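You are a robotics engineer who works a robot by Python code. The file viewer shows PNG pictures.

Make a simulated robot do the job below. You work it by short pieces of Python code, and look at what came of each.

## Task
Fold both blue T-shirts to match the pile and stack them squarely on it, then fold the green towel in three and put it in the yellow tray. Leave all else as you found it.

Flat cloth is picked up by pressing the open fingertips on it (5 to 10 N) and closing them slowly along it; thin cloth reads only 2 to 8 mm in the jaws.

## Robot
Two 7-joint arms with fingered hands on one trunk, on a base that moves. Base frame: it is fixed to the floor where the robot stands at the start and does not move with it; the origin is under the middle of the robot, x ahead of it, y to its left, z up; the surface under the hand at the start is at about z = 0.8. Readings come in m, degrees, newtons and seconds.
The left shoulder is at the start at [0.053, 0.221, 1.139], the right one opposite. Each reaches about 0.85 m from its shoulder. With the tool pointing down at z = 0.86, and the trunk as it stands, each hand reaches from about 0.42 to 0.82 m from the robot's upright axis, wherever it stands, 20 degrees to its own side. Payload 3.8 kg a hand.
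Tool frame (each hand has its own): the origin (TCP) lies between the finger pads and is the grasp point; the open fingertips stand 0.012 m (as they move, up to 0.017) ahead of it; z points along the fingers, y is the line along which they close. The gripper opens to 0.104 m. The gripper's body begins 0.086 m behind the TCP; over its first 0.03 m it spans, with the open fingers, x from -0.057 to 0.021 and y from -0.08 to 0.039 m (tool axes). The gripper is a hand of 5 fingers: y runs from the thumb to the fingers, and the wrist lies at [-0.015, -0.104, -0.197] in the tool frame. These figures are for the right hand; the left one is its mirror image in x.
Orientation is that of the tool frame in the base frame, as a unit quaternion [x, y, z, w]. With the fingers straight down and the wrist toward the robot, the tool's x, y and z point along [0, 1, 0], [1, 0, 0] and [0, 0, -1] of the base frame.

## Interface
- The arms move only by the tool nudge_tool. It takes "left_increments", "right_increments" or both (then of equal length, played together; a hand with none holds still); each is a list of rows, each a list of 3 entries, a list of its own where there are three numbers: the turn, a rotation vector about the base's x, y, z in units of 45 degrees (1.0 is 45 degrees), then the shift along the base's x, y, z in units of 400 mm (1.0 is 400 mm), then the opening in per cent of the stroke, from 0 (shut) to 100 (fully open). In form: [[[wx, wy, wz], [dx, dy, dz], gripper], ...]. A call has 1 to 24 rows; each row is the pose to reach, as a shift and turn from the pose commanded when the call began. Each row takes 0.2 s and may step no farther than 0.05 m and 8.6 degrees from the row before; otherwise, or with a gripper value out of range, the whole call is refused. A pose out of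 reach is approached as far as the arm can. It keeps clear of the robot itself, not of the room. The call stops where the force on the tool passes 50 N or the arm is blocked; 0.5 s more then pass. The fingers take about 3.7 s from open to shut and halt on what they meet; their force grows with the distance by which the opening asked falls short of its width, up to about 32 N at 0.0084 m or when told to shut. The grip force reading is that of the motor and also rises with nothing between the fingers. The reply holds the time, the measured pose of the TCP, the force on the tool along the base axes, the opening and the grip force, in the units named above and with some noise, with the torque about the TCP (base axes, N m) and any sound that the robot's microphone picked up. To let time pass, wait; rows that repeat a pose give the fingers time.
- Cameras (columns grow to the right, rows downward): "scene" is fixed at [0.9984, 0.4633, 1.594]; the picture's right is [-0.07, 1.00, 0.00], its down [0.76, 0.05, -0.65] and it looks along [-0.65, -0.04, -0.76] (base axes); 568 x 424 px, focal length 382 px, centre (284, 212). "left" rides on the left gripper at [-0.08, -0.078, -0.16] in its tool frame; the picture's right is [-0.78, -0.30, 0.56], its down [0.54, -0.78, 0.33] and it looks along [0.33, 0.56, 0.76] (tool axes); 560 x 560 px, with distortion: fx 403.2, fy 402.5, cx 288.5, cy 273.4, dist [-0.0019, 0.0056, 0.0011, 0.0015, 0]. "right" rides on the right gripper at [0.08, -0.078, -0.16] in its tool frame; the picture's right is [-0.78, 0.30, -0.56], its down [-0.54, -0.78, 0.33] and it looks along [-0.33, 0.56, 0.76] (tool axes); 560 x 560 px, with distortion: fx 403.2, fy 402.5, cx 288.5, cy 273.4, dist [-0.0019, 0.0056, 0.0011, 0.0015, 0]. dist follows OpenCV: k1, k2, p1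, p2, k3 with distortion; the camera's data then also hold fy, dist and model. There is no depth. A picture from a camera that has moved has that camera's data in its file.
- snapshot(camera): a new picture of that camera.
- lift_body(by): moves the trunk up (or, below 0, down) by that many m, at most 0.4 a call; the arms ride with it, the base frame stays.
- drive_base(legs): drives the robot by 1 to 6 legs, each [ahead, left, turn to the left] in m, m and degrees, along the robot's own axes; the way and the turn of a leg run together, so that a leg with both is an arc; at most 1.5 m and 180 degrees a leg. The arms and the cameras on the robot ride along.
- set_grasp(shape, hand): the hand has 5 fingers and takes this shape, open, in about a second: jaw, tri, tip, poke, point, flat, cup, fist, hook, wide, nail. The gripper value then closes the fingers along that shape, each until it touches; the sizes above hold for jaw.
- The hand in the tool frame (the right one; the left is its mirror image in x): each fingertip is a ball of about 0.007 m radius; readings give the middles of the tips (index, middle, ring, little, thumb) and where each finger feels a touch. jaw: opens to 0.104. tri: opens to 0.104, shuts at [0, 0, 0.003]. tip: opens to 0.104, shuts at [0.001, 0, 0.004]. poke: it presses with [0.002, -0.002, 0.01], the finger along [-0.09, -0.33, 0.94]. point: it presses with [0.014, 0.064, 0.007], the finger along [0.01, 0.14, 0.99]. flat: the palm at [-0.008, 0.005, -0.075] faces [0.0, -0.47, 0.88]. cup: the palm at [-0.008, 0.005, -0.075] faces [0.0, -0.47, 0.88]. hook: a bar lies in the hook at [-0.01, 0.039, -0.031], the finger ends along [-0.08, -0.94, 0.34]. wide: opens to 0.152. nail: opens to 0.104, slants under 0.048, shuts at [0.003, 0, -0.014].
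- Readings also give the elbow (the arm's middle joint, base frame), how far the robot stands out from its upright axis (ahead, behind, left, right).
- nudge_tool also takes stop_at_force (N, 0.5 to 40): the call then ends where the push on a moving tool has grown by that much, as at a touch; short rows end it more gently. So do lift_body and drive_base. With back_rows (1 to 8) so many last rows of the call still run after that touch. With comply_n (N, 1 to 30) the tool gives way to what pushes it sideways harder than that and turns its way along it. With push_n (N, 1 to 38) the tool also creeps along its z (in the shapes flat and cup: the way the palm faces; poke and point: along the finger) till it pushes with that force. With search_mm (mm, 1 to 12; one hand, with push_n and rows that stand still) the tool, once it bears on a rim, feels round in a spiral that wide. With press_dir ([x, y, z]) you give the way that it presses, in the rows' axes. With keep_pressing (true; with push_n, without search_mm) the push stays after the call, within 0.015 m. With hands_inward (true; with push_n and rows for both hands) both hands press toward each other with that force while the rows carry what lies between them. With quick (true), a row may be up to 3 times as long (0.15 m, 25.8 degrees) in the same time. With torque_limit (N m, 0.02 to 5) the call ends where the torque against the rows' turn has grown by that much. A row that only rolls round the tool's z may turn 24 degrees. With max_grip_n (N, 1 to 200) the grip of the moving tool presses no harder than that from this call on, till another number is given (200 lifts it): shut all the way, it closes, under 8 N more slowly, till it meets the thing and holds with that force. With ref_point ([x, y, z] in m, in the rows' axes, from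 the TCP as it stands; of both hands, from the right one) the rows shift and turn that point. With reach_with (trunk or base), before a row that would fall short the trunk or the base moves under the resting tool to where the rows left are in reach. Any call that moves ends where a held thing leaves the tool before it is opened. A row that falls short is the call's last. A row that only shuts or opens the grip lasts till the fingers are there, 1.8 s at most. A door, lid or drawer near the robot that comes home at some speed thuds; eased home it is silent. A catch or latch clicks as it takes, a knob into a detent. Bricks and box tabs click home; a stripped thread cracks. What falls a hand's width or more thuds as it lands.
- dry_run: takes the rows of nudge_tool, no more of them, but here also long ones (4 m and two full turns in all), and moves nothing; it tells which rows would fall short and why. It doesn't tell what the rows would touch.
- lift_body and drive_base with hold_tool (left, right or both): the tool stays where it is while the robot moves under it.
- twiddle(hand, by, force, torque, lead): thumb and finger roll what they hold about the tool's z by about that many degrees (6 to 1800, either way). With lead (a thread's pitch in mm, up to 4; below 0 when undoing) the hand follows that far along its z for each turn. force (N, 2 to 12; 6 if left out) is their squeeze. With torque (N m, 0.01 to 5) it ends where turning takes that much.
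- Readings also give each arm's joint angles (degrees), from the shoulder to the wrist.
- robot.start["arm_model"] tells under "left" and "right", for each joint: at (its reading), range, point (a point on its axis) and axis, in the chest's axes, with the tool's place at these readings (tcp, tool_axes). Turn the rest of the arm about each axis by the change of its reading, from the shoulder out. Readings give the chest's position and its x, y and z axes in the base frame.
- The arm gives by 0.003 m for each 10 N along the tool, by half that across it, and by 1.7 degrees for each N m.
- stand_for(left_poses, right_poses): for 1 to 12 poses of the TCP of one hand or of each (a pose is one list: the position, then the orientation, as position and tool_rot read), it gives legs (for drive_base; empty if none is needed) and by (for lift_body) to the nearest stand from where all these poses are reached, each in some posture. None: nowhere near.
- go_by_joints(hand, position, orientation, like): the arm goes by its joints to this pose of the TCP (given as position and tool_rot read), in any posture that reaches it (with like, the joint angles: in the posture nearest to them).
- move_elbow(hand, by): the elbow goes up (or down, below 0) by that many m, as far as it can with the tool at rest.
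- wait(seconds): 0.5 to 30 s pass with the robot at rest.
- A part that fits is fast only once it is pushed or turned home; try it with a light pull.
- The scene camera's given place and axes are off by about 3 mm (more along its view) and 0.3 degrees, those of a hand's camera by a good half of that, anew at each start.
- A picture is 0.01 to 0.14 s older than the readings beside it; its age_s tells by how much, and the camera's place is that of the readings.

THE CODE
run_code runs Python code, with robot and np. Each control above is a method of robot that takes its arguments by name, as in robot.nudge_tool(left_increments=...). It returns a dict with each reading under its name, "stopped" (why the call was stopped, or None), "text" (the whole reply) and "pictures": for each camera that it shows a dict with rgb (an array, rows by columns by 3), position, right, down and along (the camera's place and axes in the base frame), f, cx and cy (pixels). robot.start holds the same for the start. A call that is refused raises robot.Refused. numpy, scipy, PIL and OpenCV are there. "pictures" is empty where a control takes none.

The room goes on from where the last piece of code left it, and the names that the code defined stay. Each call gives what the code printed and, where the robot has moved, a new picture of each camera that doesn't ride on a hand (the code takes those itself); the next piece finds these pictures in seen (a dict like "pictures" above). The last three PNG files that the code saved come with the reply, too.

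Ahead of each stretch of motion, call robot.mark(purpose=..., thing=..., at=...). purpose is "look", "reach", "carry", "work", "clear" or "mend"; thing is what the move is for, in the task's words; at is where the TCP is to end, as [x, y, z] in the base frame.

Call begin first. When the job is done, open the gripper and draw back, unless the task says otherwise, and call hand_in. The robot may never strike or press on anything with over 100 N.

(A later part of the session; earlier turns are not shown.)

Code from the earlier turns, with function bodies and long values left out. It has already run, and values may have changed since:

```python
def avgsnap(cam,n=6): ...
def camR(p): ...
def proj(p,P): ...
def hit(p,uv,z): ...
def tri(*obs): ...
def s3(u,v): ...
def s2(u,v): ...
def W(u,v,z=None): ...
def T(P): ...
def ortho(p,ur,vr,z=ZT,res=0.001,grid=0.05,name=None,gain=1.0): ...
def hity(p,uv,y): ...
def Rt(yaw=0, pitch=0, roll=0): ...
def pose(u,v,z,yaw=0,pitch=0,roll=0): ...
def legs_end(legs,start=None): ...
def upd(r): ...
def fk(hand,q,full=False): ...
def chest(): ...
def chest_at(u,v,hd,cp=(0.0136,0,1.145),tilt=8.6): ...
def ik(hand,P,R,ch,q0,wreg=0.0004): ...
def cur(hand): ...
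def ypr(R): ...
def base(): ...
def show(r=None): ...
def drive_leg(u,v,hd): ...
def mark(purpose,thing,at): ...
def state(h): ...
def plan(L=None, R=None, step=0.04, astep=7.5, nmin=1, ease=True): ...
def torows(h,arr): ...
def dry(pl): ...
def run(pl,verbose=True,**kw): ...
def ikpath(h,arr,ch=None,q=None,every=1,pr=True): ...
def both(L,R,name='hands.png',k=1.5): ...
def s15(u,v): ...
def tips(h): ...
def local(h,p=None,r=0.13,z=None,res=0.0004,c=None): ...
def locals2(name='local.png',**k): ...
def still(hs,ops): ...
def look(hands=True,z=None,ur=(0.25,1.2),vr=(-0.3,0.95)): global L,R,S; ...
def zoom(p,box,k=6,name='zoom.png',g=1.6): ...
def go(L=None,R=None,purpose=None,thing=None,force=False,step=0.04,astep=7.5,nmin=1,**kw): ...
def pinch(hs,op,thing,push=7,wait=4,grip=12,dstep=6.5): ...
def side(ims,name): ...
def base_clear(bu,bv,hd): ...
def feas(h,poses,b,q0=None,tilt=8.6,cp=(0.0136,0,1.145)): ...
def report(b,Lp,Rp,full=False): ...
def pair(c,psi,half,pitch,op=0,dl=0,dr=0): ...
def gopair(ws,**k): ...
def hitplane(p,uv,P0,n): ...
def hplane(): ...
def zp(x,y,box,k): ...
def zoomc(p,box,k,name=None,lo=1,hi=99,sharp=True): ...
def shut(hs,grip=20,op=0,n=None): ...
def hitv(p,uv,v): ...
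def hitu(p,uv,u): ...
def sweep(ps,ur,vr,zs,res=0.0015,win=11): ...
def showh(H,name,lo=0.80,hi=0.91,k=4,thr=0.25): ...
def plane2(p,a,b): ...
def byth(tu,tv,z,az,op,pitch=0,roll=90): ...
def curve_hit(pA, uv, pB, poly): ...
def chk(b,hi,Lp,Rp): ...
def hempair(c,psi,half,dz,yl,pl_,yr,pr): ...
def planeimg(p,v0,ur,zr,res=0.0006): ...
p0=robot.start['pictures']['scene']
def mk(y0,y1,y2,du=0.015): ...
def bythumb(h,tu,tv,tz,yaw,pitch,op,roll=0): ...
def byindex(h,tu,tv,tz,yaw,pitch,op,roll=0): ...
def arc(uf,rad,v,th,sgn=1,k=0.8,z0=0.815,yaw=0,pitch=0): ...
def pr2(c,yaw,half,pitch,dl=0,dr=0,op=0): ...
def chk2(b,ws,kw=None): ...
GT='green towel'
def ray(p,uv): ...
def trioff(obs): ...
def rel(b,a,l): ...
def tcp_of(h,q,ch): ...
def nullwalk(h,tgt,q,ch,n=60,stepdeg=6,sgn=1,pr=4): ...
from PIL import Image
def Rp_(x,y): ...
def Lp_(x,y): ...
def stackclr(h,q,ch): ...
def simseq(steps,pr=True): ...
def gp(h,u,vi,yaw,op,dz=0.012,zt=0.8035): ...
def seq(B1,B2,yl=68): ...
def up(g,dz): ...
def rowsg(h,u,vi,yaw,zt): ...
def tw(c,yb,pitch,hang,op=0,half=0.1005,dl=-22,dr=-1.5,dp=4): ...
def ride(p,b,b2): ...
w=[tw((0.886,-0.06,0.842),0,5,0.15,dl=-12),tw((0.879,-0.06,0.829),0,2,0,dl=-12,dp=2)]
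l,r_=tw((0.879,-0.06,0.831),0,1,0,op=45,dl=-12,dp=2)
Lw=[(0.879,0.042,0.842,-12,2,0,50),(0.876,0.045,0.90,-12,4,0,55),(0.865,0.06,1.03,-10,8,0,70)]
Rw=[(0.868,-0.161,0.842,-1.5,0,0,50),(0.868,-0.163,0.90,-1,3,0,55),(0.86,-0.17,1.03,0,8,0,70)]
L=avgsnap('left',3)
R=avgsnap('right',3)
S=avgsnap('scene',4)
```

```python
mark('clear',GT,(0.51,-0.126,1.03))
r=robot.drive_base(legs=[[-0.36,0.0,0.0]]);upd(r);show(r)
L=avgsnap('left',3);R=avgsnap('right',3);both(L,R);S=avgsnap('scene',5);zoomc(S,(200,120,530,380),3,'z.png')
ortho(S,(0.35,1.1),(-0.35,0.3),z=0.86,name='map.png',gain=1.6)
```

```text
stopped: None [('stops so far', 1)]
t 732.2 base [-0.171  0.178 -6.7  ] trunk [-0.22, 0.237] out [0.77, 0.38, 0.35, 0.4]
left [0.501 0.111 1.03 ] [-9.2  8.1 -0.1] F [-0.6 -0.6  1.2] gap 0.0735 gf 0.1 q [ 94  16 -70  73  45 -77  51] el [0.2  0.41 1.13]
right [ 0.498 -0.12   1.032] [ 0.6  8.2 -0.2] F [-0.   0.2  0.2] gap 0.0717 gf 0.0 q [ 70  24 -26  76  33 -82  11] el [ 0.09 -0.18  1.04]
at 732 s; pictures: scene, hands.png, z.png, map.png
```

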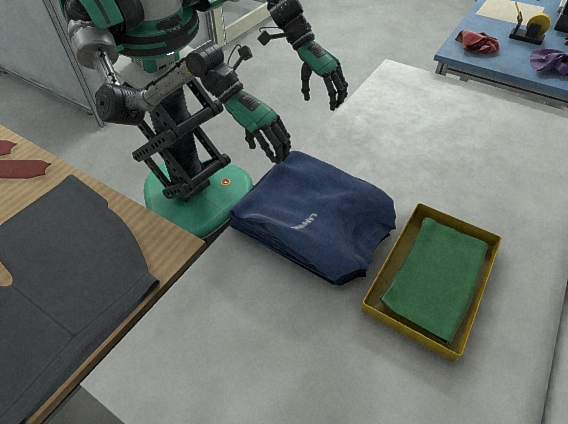

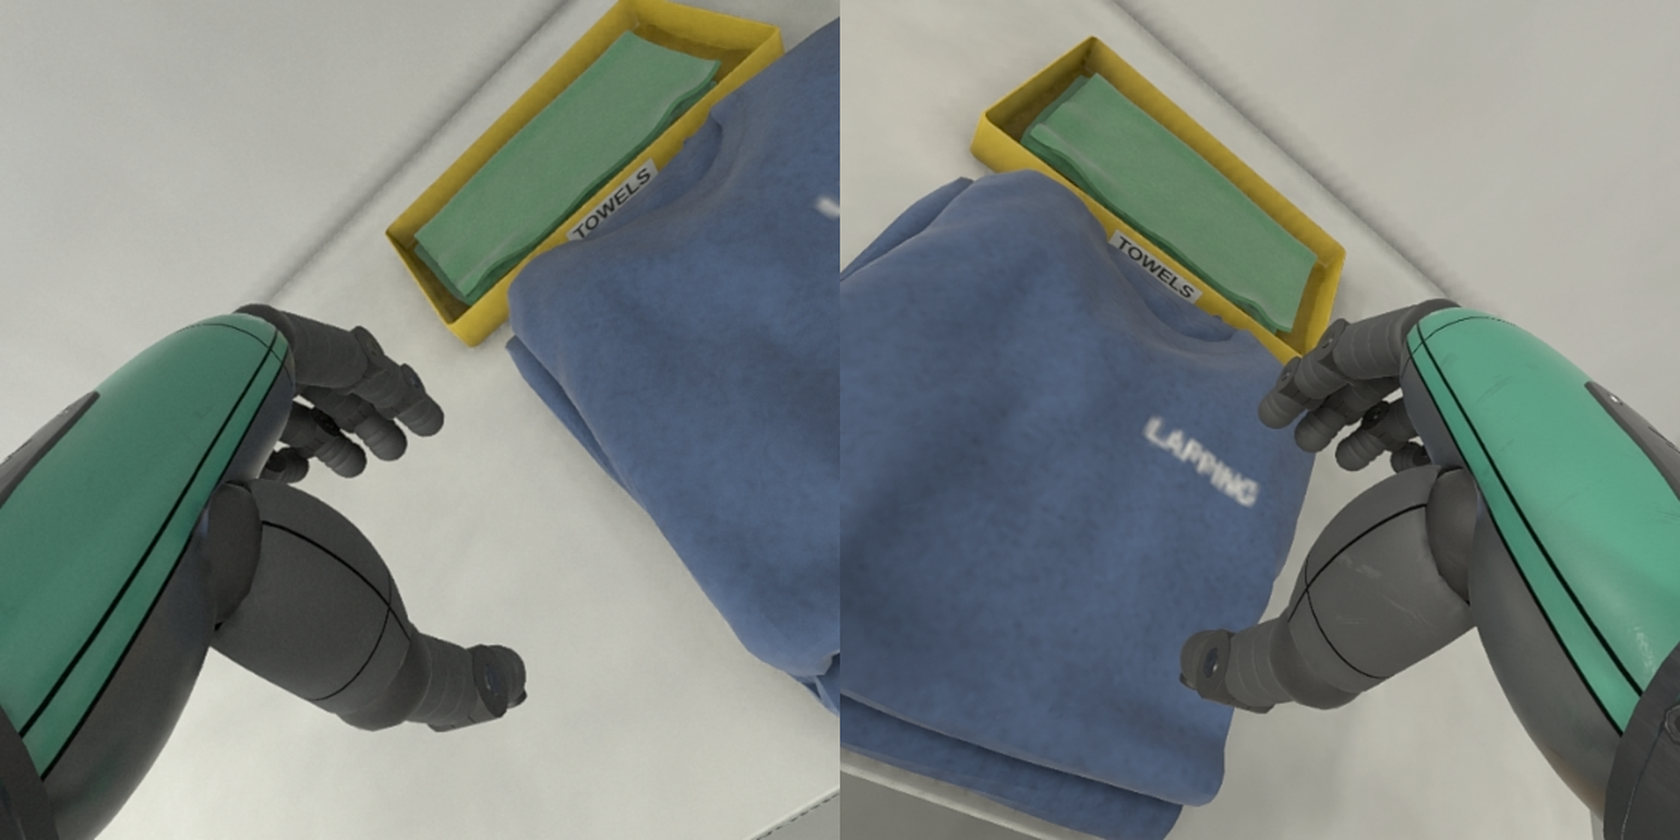

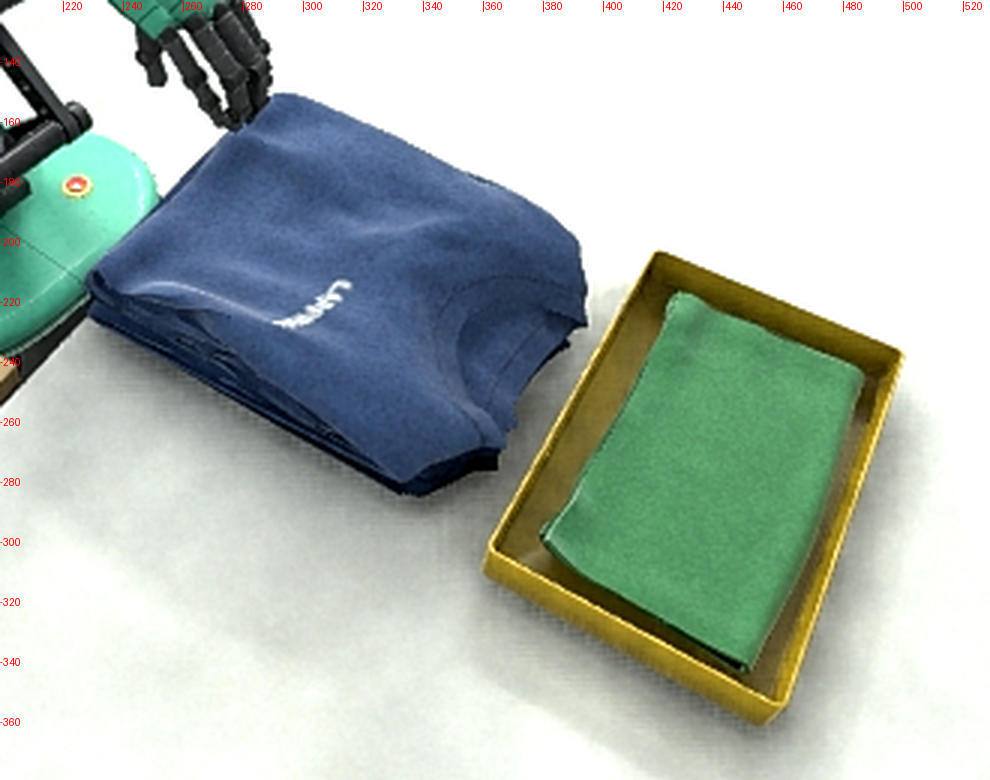

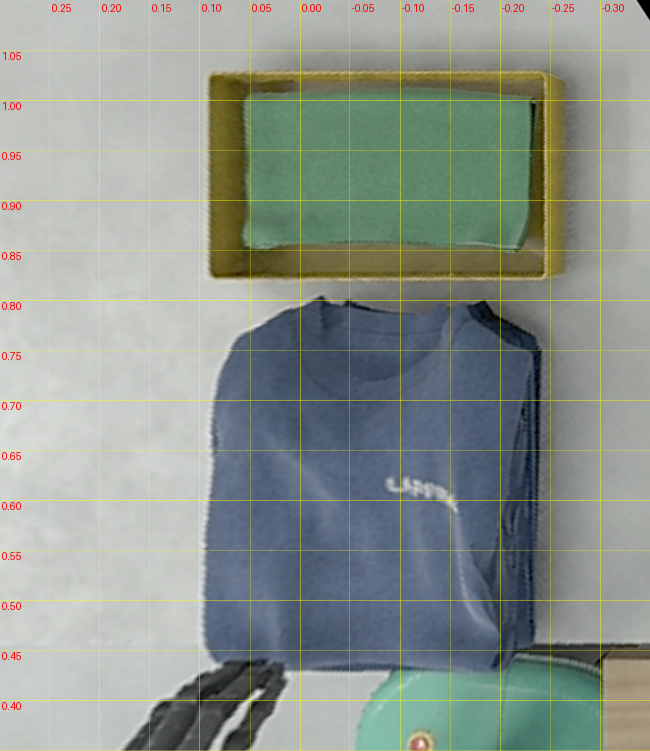

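```python
a=p0['rgb'].astype(float);b_=S['rgb'].astype(float)
b2=b_*a.mean((0,1))/b_.mean((0,1))
im=np.vstack([np.hstack([a,b_]),np.hstack([np.clip(np.abs(a-b2)*4,0,255),(a+b_)/2])]).astype(np.uint8)
Image.fromarray(im).resize((1590,1187),Image.LANCZOS).save('diff.png')
```

```text
at 732 s; pictures: diff.png
```

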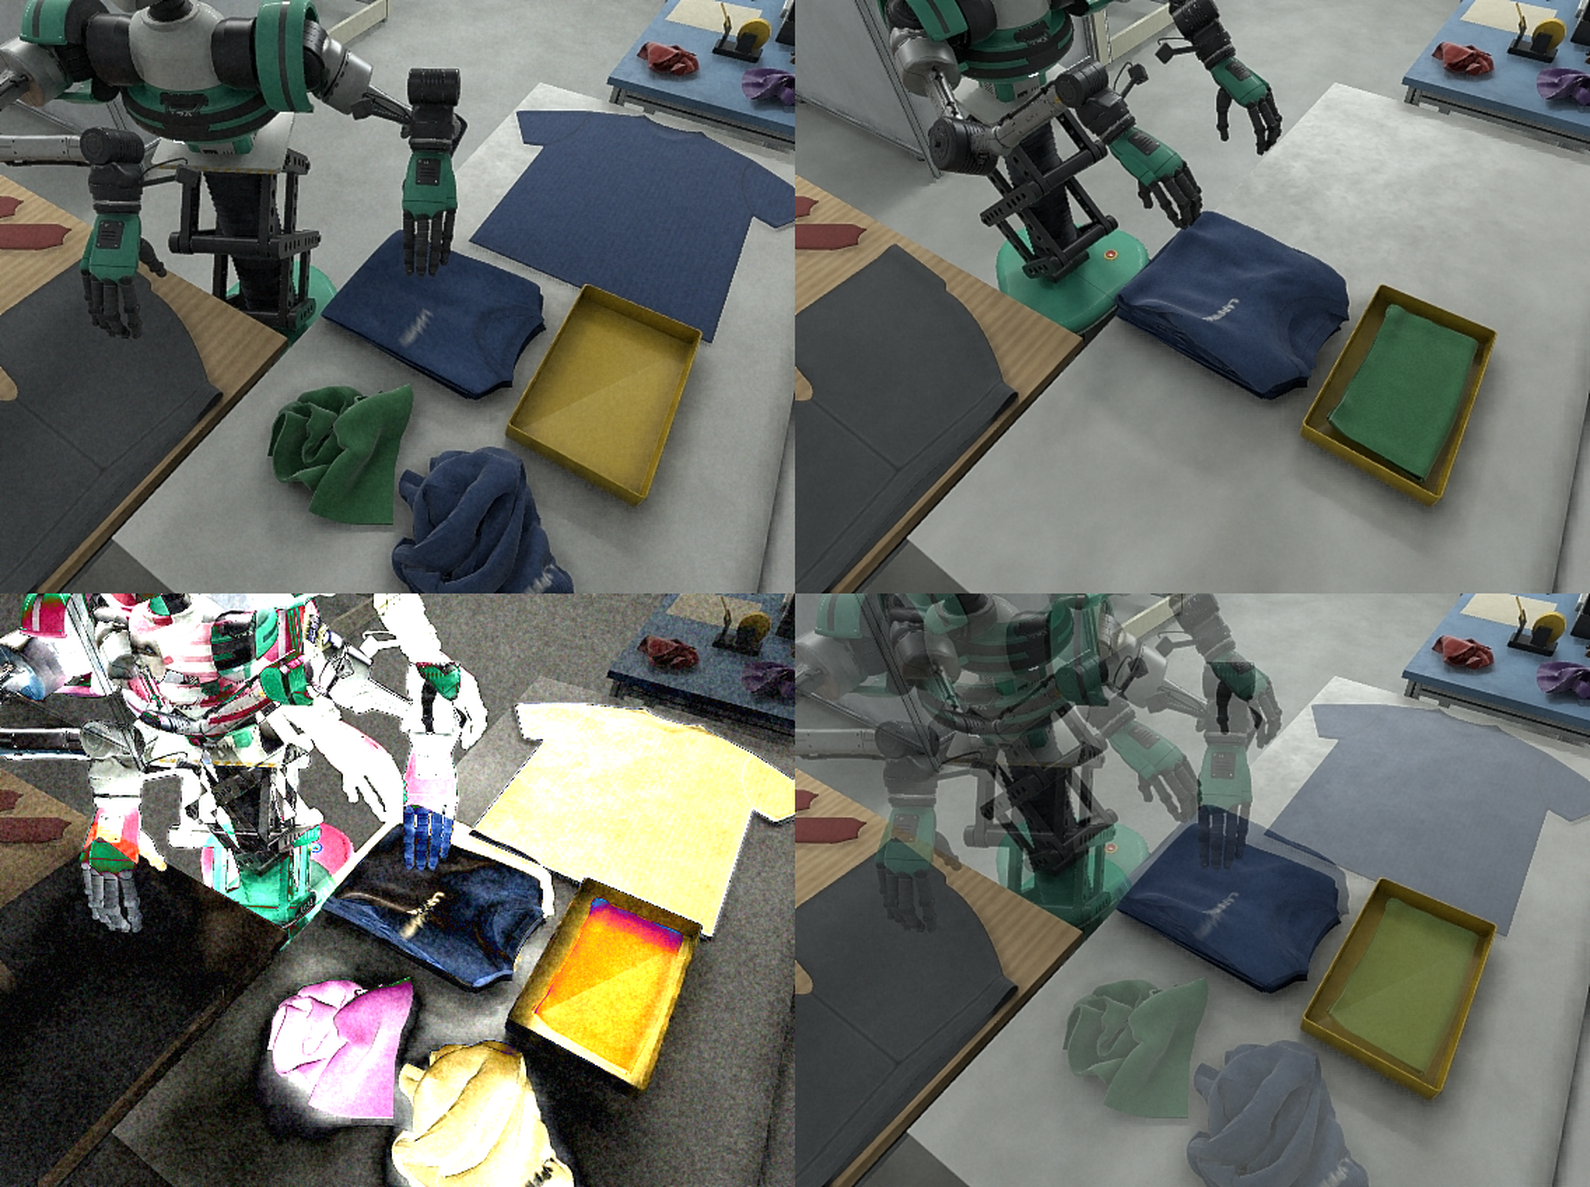

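Request:
hand_in()

```text
Handed in.
```

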